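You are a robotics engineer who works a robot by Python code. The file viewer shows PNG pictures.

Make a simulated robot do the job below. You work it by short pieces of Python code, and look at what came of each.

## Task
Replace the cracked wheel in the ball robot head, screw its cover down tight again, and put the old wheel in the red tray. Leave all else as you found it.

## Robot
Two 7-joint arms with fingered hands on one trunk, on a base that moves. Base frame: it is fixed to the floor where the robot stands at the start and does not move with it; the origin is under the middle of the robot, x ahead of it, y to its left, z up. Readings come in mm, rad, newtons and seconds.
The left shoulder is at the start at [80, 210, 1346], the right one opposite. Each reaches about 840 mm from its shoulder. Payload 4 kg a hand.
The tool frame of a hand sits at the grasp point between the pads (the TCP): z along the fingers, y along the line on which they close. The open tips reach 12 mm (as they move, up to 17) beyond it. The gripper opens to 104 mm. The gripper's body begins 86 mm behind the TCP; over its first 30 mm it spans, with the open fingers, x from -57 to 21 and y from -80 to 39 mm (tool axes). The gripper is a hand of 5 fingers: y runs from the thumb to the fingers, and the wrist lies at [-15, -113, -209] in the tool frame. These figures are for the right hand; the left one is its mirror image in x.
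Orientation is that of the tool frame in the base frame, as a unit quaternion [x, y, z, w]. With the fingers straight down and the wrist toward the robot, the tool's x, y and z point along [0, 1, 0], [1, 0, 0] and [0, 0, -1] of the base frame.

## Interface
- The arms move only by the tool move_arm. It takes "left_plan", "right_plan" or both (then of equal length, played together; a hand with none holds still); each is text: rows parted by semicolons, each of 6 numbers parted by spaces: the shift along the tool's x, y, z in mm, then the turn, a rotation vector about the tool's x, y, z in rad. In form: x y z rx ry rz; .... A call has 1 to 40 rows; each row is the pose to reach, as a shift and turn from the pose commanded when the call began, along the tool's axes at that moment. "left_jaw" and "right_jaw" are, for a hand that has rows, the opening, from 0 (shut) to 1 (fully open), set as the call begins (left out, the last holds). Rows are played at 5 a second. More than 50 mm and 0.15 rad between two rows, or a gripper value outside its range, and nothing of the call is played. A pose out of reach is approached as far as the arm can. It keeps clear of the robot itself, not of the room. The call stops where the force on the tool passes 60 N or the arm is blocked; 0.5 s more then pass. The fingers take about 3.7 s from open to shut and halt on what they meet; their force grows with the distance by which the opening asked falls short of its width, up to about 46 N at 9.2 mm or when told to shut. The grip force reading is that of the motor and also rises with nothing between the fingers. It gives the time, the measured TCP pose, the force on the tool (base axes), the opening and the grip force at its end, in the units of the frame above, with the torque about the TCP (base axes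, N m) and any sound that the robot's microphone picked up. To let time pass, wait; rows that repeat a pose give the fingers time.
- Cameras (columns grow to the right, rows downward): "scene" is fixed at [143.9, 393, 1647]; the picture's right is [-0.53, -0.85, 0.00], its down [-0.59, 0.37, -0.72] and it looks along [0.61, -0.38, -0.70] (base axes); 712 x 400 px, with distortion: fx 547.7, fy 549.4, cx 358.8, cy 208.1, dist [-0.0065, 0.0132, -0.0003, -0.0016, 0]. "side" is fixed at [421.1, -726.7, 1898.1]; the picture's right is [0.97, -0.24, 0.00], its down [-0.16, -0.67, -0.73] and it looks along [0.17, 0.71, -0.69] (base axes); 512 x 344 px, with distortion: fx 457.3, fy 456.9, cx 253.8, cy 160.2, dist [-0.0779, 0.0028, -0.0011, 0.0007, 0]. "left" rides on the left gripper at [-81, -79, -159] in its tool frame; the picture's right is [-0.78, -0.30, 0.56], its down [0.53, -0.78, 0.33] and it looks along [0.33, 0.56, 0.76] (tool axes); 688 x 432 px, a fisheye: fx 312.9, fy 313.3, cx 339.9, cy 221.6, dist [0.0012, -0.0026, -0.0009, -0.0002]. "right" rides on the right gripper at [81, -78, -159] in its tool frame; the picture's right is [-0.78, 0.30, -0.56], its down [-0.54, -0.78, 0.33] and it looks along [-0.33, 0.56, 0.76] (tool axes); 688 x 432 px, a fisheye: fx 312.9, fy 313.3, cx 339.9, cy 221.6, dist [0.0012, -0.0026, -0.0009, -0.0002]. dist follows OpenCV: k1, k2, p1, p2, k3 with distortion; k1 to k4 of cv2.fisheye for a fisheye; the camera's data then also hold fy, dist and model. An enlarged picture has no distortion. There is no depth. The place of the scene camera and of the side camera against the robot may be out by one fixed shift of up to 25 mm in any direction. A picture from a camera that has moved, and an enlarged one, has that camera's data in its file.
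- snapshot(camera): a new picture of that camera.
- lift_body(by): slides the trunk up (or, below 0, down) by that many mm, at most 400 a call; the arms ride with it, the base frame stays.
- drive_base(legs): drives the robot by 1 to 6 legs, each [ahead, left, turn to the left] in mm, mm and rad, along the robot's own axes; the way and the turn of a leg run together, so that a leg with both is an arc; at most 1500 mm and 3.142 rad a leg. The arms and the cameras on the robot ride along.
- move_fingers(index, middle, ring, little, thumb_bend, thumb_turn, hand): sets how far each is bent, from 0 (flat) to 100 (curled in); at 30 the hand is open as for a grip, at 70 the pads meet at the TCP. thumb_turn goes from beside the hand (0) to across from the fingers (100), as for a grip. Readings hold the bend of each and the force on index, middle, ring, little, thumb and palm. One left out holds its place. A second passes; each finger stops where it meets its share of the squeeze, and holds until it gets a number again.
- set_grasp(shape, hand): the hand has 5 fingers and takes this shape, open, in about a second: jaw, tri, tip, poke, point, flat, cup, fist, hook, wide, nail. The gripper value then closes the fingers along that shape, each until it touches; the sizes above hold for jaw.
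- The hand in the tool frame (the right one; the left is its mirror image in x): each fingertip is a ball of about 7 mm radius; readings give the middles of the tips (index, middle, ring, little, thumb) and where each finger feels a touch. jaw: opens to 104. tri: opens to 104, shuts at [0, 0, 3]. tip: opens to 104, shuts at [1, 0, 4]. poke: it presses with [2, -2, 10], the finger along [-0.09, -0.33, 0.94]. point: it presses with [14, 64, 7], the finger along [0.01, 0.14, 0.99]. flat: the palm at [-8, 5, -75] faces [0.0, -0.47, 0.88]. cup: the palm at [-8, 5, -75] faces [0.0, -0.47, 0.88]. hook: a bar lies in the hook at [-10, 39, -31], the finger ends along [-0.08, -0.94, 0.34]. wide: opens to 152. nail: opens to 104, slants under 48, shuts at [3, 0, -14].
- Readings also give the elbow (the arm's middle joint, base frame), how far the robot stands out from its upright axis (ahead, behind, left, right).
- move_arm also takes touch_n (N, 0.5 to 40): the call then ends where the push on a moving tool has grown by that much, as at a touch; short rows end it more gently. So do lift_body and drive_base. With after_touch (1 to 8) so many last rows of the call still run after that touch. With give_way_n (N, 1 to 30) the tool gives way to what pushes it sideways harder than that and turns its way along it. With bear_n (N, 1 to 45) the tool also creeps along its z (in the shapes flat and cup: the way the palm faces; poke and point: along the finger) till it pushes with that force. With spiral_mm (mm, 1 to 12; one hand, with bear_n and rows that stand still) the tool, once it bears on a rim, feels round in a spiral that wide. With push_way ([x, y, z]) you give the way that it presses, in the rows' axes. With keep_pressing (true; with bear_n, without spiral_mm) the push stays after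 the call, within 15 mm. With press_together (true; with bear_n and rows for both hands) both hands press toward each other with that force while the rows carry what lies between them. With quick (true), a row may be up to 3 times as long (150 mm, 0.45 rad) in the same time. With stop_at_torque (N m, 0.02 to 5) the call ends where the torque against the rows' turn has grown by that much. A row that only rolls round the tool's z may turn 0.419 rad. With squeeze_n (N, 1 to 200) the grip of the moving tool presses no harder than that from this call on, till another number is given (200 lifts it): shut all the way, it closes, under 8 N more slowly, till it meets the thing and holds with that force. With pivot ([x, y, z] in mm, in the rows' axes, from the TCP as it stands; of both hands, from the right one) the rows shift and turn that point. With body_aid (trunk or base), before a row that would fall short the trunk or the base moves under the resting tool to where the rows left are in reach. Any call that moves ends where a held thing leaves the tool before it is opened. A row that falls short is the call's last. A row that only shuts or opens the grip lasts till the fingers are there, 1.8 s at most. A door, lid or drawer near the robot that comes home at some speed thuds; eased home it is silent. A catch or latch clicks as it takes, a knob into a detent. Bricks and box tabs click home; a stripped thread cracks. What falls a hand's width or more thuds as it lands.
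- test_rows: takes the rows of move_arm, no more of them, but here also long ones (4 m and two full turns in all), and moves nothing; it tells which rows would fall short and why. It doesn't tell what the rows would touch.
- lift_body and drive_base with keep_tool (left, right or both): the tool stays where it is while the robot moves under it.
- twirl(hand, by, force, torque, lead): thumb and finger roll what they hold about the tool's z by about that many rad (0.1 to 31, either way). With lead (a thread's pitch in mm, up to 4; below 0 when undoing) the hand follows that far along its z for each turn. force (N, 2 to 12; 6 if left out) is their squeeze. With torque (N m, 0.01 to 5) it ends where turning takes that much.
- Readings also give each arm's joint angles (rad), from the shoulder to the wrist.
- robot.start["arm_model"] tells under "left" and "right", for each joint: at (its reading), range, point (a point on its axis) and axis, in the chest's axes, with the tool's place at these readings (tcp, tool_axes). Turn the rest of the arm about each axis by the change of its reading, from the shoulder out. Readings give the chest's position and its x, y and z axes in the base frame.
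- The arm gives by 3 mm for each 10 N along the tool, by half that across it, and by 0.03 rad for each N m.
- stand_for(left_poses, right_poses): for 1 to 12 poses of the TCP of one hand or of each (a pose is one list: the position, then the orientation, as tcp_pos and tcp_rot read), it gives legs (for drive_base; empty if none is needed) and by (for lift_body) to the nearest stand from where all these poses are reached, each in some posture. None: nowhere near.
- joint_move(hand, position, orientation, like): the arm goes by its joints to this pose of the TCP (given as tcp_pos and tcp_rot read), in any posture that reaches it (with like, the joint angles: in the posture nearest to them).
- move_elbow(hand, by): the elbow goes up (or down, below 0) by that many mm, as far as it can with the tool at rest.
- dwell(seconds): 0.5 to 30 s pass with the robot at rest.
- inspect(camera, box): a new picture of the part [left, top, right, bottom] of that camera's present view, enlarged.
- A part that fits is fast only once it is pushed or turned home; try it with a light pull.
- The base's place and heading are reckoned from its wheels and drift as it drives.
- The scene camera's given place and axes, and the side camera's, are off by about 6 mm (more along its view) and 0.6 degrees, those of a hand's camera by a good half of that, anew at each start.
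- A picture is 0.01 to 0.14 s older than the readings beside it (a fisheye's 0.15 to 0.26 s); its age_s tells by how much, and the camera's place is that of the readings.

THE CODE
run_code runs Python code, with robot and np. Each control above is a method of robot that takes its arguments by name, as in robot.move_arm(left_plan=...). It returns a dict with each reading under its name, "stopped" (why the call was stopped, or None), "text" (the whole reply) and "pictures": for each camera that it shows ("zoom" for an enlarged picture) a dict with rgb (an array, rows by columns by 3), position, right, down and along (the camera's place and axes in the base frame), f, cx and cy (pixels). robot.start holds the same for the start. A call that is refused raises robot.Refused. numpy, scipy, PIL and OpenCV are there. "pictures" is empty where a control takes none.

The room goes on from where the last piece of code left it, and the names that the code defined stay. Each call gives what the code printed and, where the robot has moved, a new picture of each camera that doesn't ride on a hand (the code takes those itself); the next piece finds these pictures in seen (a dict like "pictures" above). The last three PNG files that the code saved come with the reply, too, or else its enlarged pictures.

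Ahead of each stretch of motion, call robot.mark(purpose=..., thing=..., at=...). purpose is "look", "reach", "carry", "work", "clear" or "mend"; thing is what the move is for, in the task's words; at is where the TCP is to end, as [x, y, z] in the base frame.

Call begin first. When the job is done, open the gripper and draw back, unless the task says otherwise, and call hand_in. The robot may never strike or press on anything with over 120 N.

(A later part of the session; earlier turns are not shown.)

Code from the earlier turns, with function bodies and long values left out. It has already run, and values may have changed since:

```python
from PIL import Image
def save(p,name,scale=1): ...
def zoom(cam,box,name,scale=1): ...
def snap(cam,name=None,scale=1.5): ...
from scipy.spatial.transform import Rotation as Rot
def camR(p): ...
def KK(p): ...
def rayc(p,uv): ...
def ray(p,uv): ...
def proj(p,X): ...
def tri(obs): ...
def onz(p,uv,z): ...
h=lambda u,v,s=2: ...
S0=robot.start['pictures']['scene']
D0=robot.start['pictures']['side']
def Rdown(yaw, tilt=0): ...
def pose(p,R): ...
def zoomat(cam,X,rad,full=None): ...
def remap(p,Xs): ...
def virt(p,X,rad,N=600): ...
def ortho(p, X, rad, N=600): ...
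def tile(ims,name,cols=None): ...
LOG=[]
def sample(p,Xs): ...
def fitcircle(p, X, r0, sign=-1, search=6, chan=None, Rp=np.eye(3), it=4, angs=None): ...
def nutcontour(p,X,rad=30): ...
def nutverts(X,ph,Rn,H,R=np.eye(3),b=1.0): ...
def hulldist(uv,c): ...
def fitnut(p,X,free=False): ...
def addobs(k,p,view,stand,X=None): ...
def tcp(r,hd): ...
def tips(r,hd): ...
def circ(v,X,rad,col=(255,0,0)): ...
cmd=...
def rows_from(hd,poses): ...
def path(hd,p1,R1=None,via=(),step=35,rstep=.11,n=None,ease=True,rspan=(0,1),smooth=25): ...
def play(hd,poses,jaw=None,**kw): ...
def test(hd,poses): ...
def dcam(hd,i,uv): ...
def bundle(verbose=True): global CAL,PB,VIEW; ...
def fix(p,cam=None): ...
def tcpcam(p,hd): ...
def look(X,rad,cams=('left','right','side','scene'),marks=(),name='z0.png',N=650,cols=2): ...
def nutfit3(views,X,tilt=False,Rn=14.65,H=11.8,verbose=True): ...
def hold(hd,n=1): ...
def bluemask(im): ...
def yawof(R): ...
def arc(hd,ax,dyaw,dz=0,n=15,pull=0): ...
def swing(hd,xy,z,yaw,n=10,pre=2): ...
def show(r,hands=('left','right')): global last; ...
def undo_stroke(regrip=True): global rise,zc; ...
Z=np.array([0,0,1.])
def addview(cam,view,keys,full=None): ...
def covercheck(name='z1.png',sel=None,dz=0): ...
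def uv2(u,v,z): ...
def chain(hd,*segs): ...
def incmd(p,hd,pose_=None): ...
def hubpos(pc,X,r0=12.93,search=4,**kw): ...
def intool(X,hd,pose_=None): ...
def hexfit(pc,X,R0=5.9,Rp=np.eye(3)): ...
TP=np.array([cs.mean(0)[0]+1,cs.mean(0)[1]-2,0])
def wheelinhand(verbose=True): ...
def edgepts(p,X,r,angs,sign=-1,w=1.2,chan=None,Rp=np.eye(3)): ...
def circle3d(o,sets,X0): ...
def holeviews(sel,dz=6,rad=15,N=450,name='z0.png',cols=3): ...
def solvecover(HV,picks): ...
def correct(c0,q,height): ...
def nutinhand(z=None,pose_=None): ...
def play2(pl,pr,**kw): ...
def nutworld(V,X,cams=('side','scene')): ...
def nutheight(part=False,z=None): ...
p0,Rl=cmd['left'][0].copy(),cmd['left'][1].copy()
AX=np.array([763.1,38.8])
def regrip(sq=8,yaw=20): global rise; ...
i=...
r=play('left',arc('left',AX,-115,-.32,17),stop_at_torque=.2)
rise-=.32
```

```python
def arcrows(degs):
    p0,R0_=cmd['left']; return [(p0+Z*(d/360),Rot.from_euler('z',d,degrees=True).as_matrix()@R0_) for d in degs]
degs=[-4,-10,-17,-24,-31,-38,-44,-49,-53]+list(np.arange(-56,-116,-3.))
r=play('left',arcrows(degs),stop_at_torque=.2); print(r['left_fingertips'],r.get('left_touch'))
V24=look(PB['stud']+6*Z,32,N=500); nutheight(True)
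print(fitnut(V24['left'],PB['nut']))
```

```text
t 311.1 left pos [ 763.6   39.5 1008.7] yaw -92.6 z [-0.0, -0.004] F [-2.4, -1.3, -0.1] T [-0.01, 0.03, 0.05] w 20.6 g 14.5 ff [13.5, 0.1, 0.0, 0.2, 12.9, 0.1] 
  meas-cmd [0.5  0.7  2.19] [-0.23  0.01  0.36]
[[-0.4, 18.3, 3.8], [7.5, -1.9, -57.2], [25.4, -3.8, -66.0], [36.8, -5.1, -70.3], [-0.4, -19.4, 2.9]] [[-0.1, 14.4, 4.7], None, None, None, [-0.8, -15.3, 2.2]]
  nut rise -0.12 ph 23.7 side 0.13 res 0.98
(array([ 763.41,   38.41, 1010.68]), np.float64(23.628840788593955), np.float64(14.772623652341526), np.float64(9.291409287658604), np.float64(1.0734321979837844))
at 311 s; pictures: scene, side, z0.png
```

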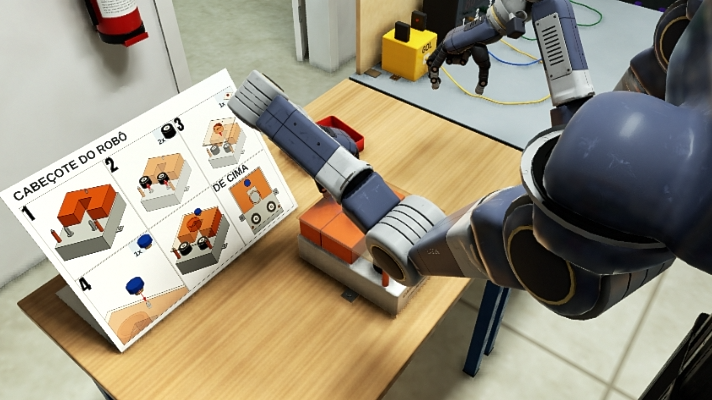

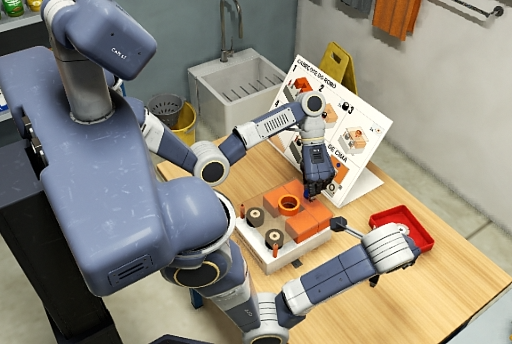

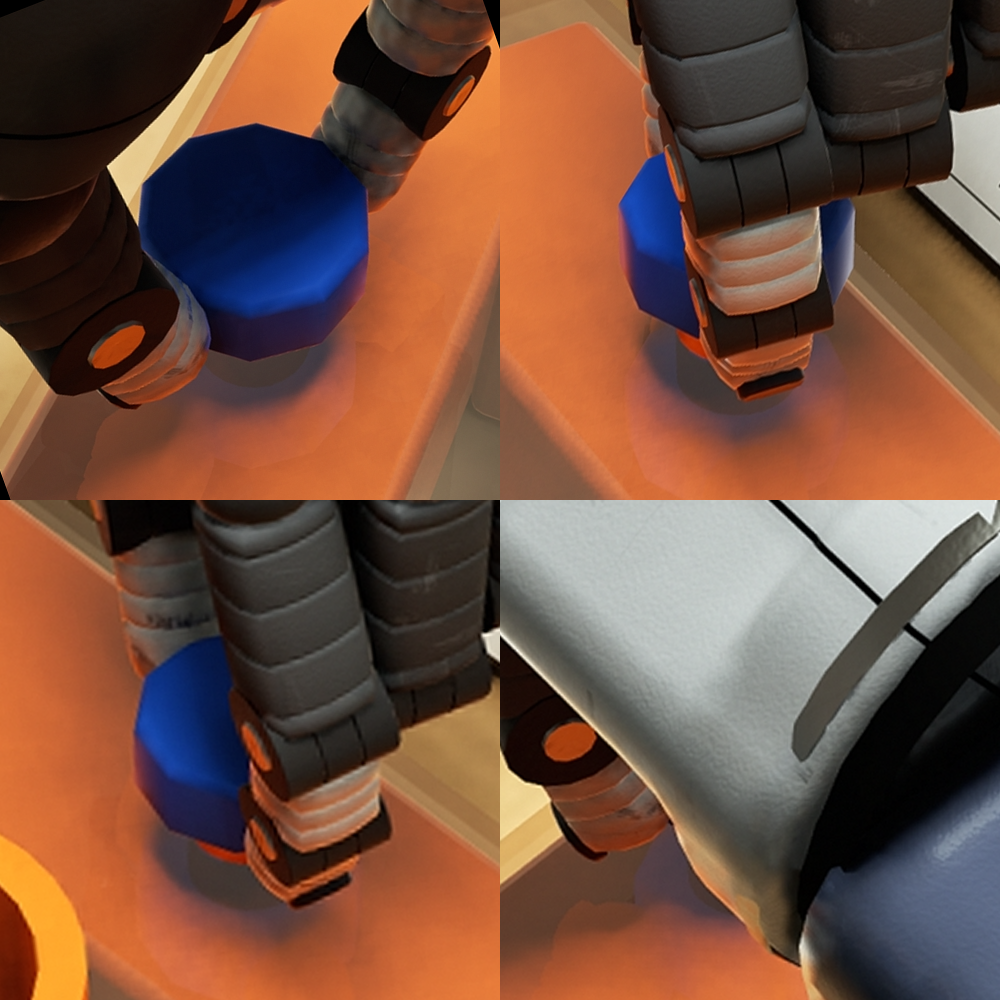

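```python
rise=-0.4; AX=np.array([762.8,38.5])
ok=regrip(sq=14,yaw=5); print(ok,last['left_fingertips'])
if ok:
    r=play('left',arcrows(np.arange(-2,-100,-3.)),stop_at_torque=.2); print(r['left_fingertips'],r.get('left_touch'))
V25=look(PB['stud']+6*Z,32,N=500); nutheight(True); nutheight()
print(fitnut(V25['left'],PB['nut']))
```

```text
t 314.8 left pos [ 763.8   38.3 1008.3] yaw 5.3 z [-0.001, -0.004] F [0.5, -0.1, 0.5] T [0.02, 0.01, 0.01] w 34.7 g 0.0 ff [0.1, 0.0, 0.1, 0.0, 0.0, 0.0] 
  meas-cmd [ 1.  -0.2  1.8] [-0.25  0.07  0.27]
  nut rise -0.33 ph 23.3 side 0.06 res 0.65
t 316.1 left pos [ 764.   38. 1008.] yaw 5.1 z [0.0, -0.003] F [0.92, -0.38, 0.21] T [0.04, -0.01, 0.02] w 23.3 g 14.0 ff [12.9, 0.0, 0.1, 0.0, 11.8, 0.1] 
  meas-cmd [ 1.2 -0.5  1.5] [-0.16 -0.01  0.11]
True [[-1.0, 17.5, 4.7], [8.9, -3.6, -53.0], [25.2, -7.2, -61.3], [35.9, -7.5, -66.8], [0.2, -19.8, 2.7]]
t 323.3 left pos [ 763.3   38.5 1007.8] yaw -51.5 z [0.003, -0.001] F [-0.9, -1.1, 1.7] T [0.0, 0.01, 0.21] w 22.6 g 14.0 ff [14.3, 0.0, 0.0, 0.0, 13.9, 0.1] STOPPED: stopped in row 20 (left hand): the torque grew by the amount asked; the commanded pose is now the measured one
  + stopped in row 20 (left hand) the torque grew by the amount asked; the commanded pose is now the measured one
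  meas-cmd [0.5  0.   1.57] [-0.12 -0.11 41.54]
[[0.1, 17.4, 3.6], [9.7, -2.9, -58.9], [25.4, -5.2, -65.6], [36.9, -5.1, -70.0], [0.2, -19.8, 2.7]] [[-0.5, 13.5, 3.7], None, None, None, [-0.4, -15.4, 2.6]]
  nut rise -0.50 ph 7.9 side 0.13 res 1.43
  nut rise -0.61 ph 11.8 side -0.06 res 1.04
(array([ 762.01,   38.89, 1010.68]), np.float64(11.843189225421156), np.float64(14.567073238495219), np.float64(11.400242921857286), np.float64(1.3696620662176464))
at 323 s; pictures: scene, side, z0.png
```

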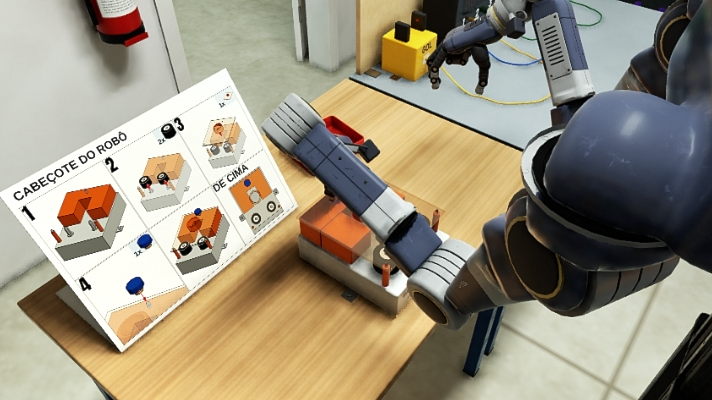

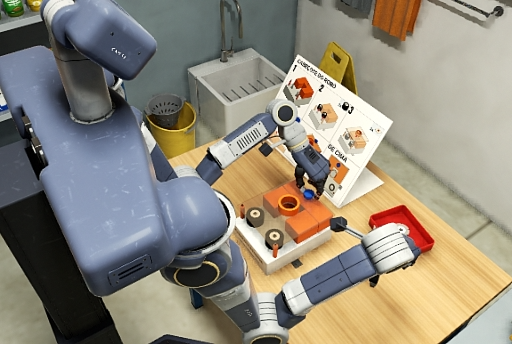

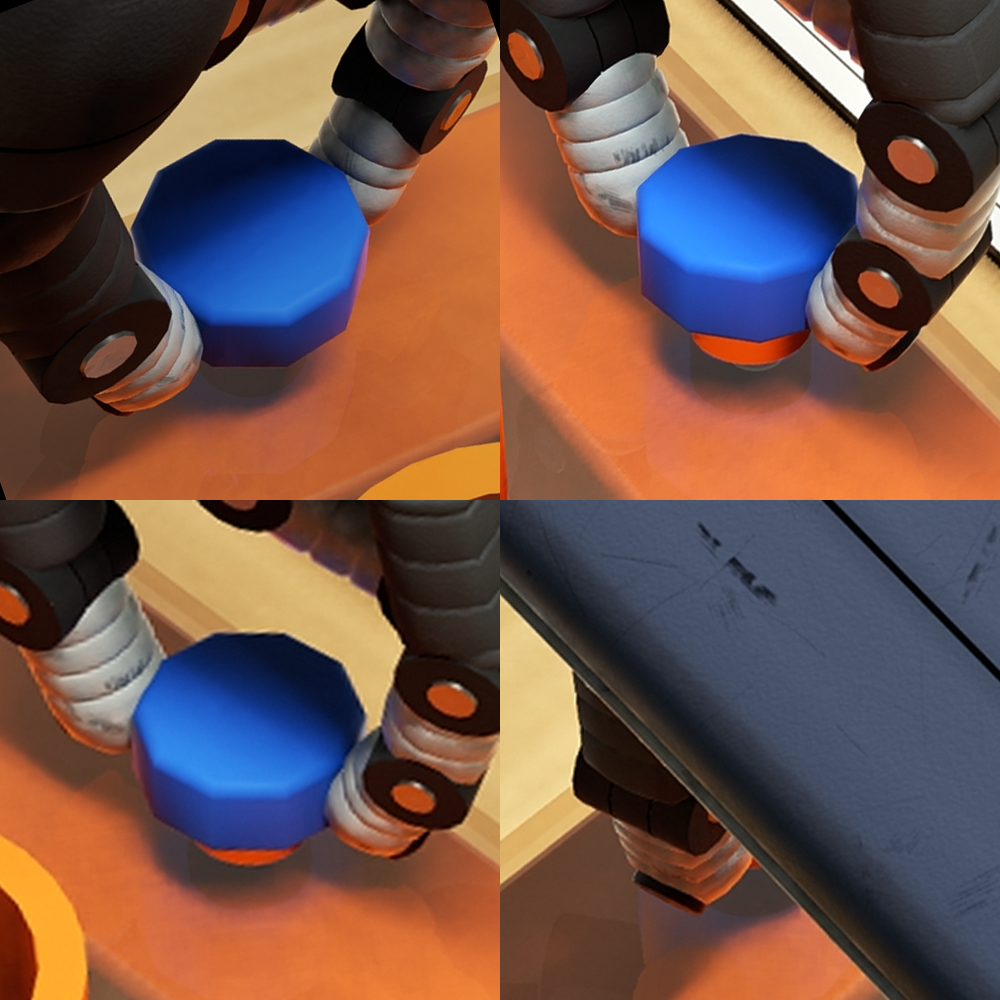

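```python
cmd['left']=list(tcp(r,'left'))
r=play('left',arcrows(np.arange(-1.5,-13,-1.5)),stop_at_torque=.13); print(r['left_fingertips'],r.get('left_touch'))
nutheight()
V26=look(PB['stud']+6*Z,32,N=500,cams=('right','side'))
```

```text
t 325.3 left pos [ 763.7   38.8 1007.9] yaw -63.3 z [0.007, -0.003] F [-2.0, -0.7, 1.0] T [0.01, 0.0, 0.28] w 22.6 g 13.6 ff [14.4, 0.1, 0.0, 0.0, 14.5, 0.1] 
  meas-cmd [0.4  0.3  0.13] [-0.05 -0.26  0.17]
[[0.1, 17.4, 3.6], [9.7, -2.9, -58.9], [25.4, -5.2, -65.6], [36.9, -5.1, -70.0], [0.2, -19.8, 2.7]] [[0.1, 13.6, 4.0], None, None, None, [-0.3, -15.1, 3.0]]
  nut rise -0.66 ph 3.6 side -0.05 res 1.23
at 325 s; pictures: scene, side, z0.png
```

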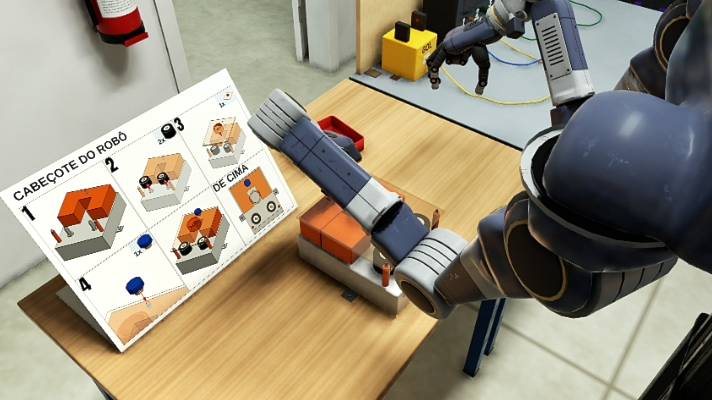

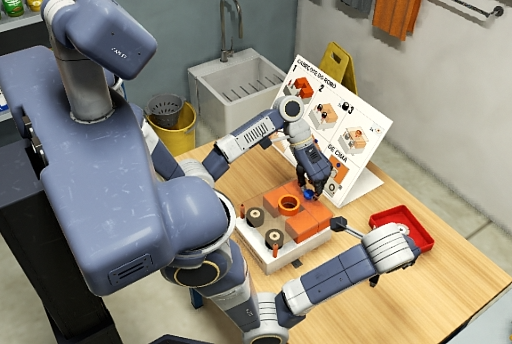

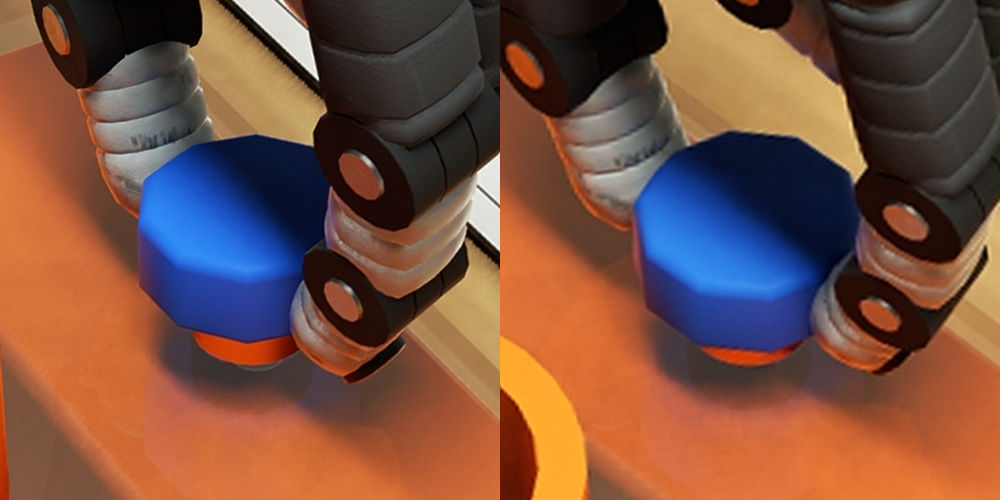

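```python
r=play('left',arcrows([-1.5,-3,-4.5,-6,-7.5,-9,-10,-10,-10]),jaw=0,squeeze_n=17,stop_at_torque=.14); print(r['left_fingertips'],r.get('left_touch'))
nutheight()
```

```text
t 327.2 left pos [ 761.8   37.  1006.9] yaw -73.6 z [0.005, -0.003] F [-4.51, -1.32, 2.44] T [0.01, 0.03, 0.15] w 22.4 g 17.1 ff [15.3, 0.0, 0.1, 0.0, 17.1, 0.1] 
  meas-cmd [-1.5  -1.5  -0.84] [-0.07 -0.15 -0.1 ]
[[1.2, 17.3, 4.1], [9.7, -2.9, -58.9], [25.4, -5.2, -65.6], [36.9, -5.1, -70.0], [0.7, -19.5, 2.4]] [[0.3, 13.7, 4.3], None, None, None, [2.0, -15.2, 2.5]]
  nut rise -0.60 ph 32.8 side -0.01 res 2.28
at 327 s; pictures: scene, side, 637_zoom.png
```

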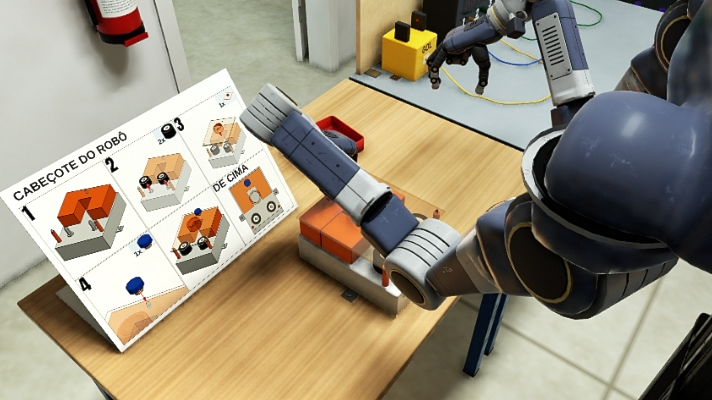

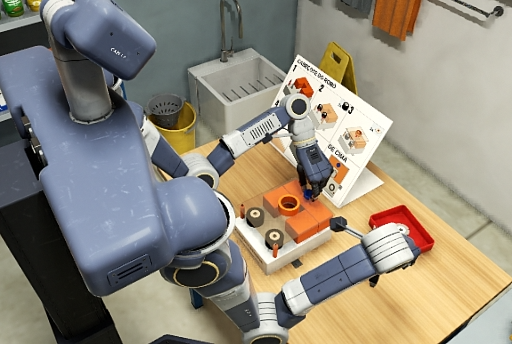

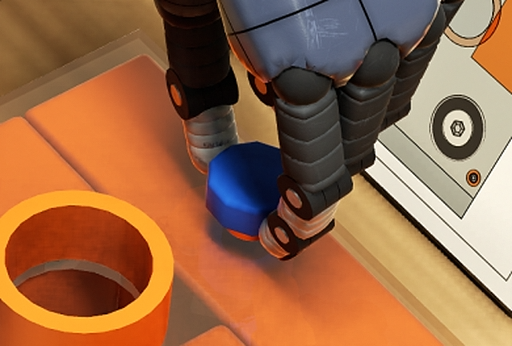

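```python
print([ (l['t'],k,l[k]) for l in LOG for k in l if 'sound' in k.lower() or 'hear' in k.lower()], [l['t'] for l in LOG if any(w in l['text'].lower() for w in ('crack','thud','click','sound'))])
robot.mark(purpose='clear',thing='thumb nut of the cover',at=[660,230,1105])
r=play('left',hold('left',1),jaw=50/104)
if r['left_gripper_width']>42 and max(r['left_finger forces'])<1:
    p0=cmd['left'][0].copy()
    ps=path('left',[660,230,1105],Rdown(0),via=[p0+85*Z],step=38,rstep=.14,rspan=(.2,1),smooth=30)
    t=robot.test_rows(left_plan=rows_from('left',ps))['text']; print(t)
    if t.startswith('every row'): r=play('left',ps,jaw=70/104)
nutheight()
V27=look([690,10,980],130,cams=('right','side'),N=700)
V28=look(PB['stud']+3*Z,25,cams=('left','right','side','scene'),N=400,name='z1.png',cols=4)
S1=snap('scene'); D1=snap('side')
a=np.hstack([S0['rgb'][40:384,:460],D0['rgb'][:,150:]]); b=np.hstack([S1['rgb'][40:384,:460],D1['rgb'][:,150:]])
Image.fromarray(np.vstack([a,b]).astype('uint8')).resize((1233,1032),Image.LANCZOS).save('z2.png')
```

```text
[] []
t 329.2 left pos [ 762.6   37.2 1006.9] yaw -73.6 z [0.005, -0.003] F [-0.62, -0.16, 0.67] T [0.01, 0.02, 0.01] w 49.7 g 0.0 ff [0.1, 0.0, 0.1, 0.0, 0.1, 0.0] 
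  meas-cmd [-0.7  -1.3  -0.84] [-0.07 -0.15 -0.1 ]
every row is in reach
left fingertips at the last pose, as now bent (base frame): [[693.0, 231.0, 1100.0], [657.0, 240.0, 1151.0], [654.0, 256.0, 1159.0], [653.0, 267.0, 1166.0], [628.0, 231.0, 1101.0]]
t 332.6 left pos [ 661.7  232.6 1103.5] yaw -0.4 z [0.006, -0.003] F [0.1, -0.5, -0.9] T [0.0, -0.01, -0.02] w 71.2 g 0.2 ff [0.1, 0.1, 0.0, 0.0, 0.1, 0.0] 
  meas-cmd [ 1.7  2.6 -1.5] [-0.16 -0.32 -0.4 ]
  nut rise -0.37 ph 34.6 side 0.16 res 0.63
at 333 s; pictures: scene, side, z0.png, z1.png, z2.png
```

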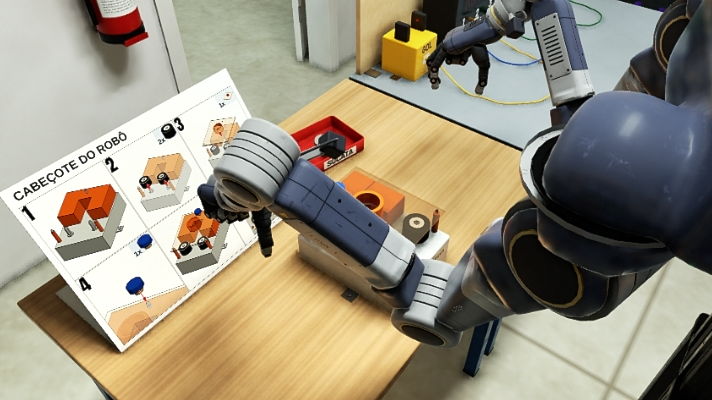

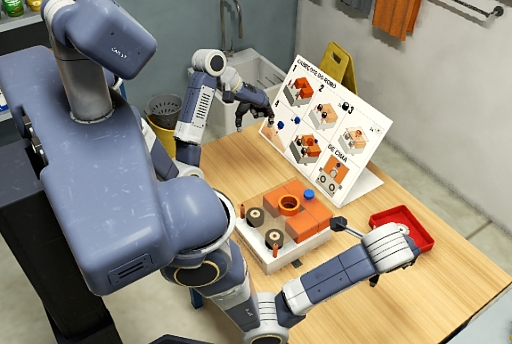

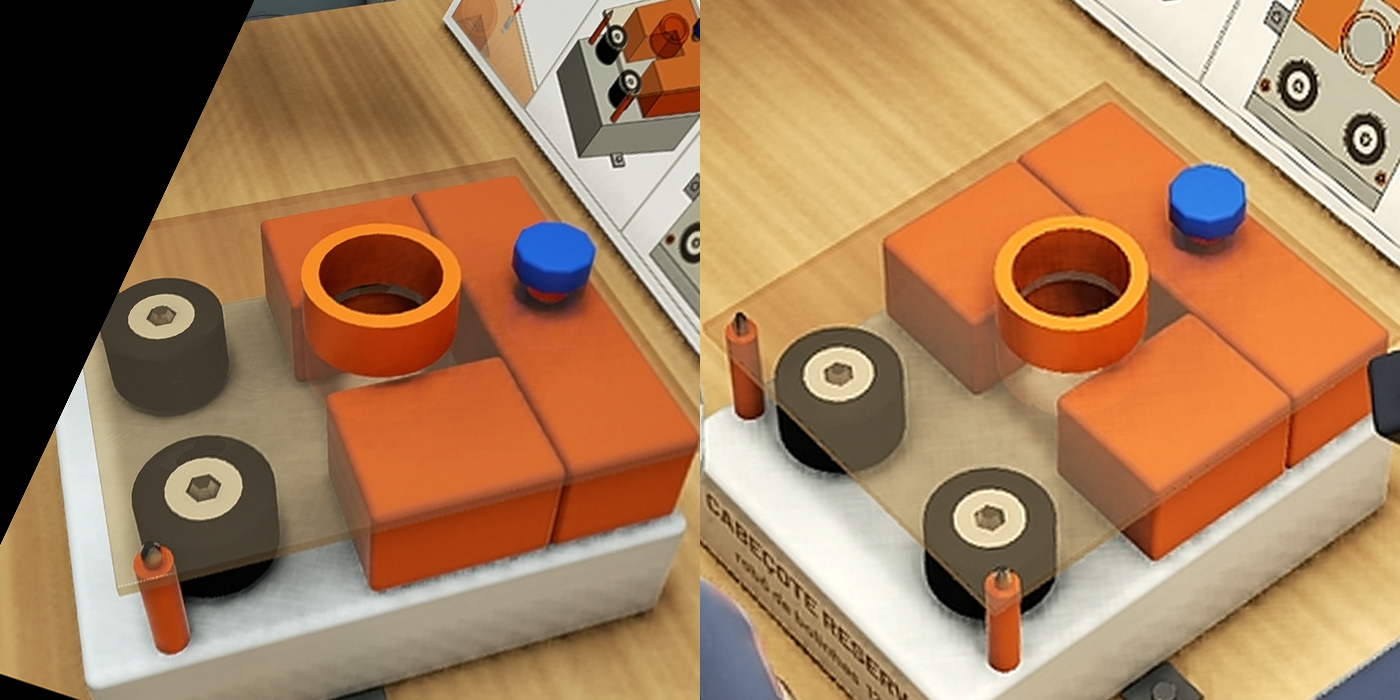

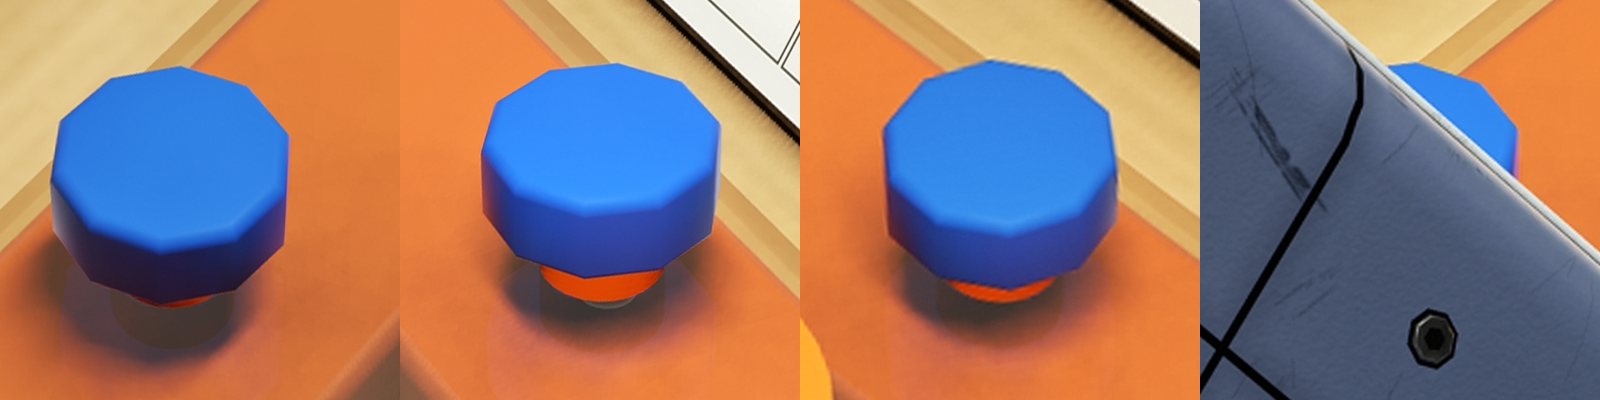

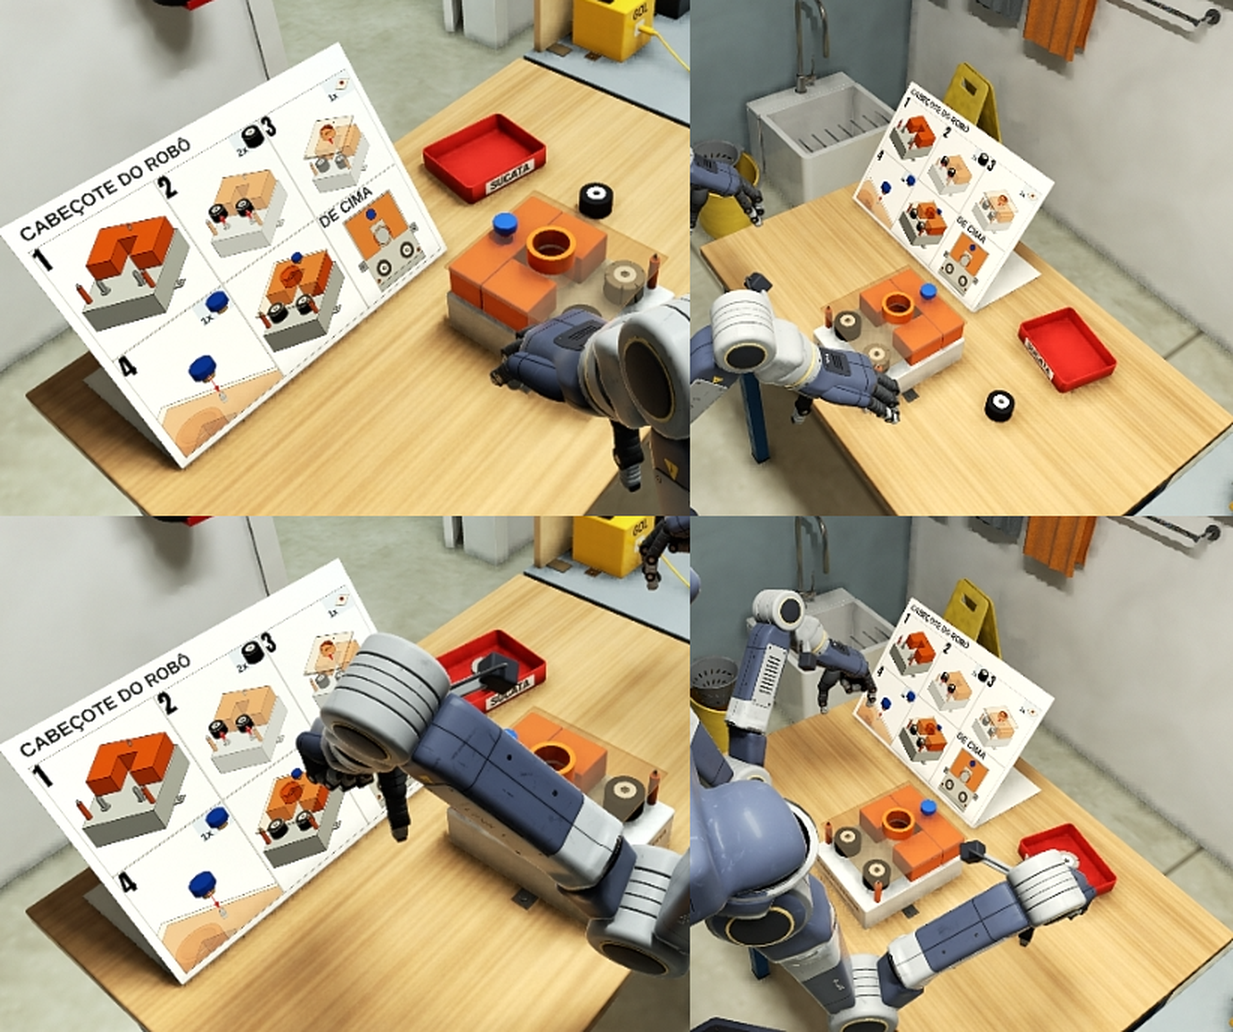

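```python
V29=look(TP+900*Z,110,cams=('right',),N=600)
```

```text
at 333 s; pictures: z0.png
```

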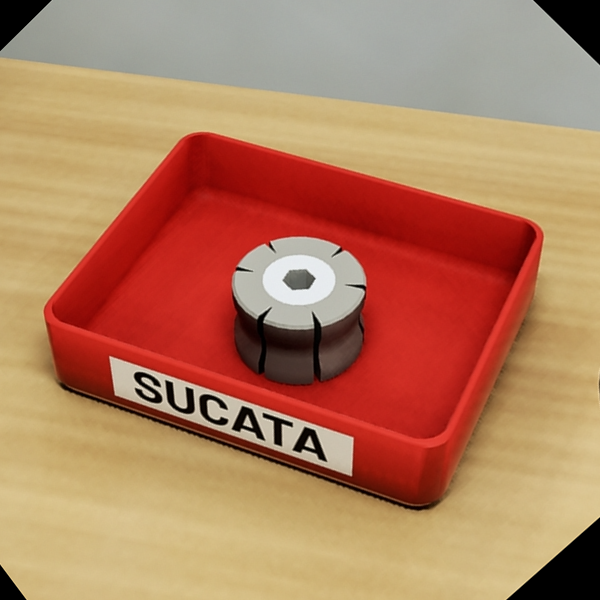

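Request:
hand_in()

```text
Handed in.
```

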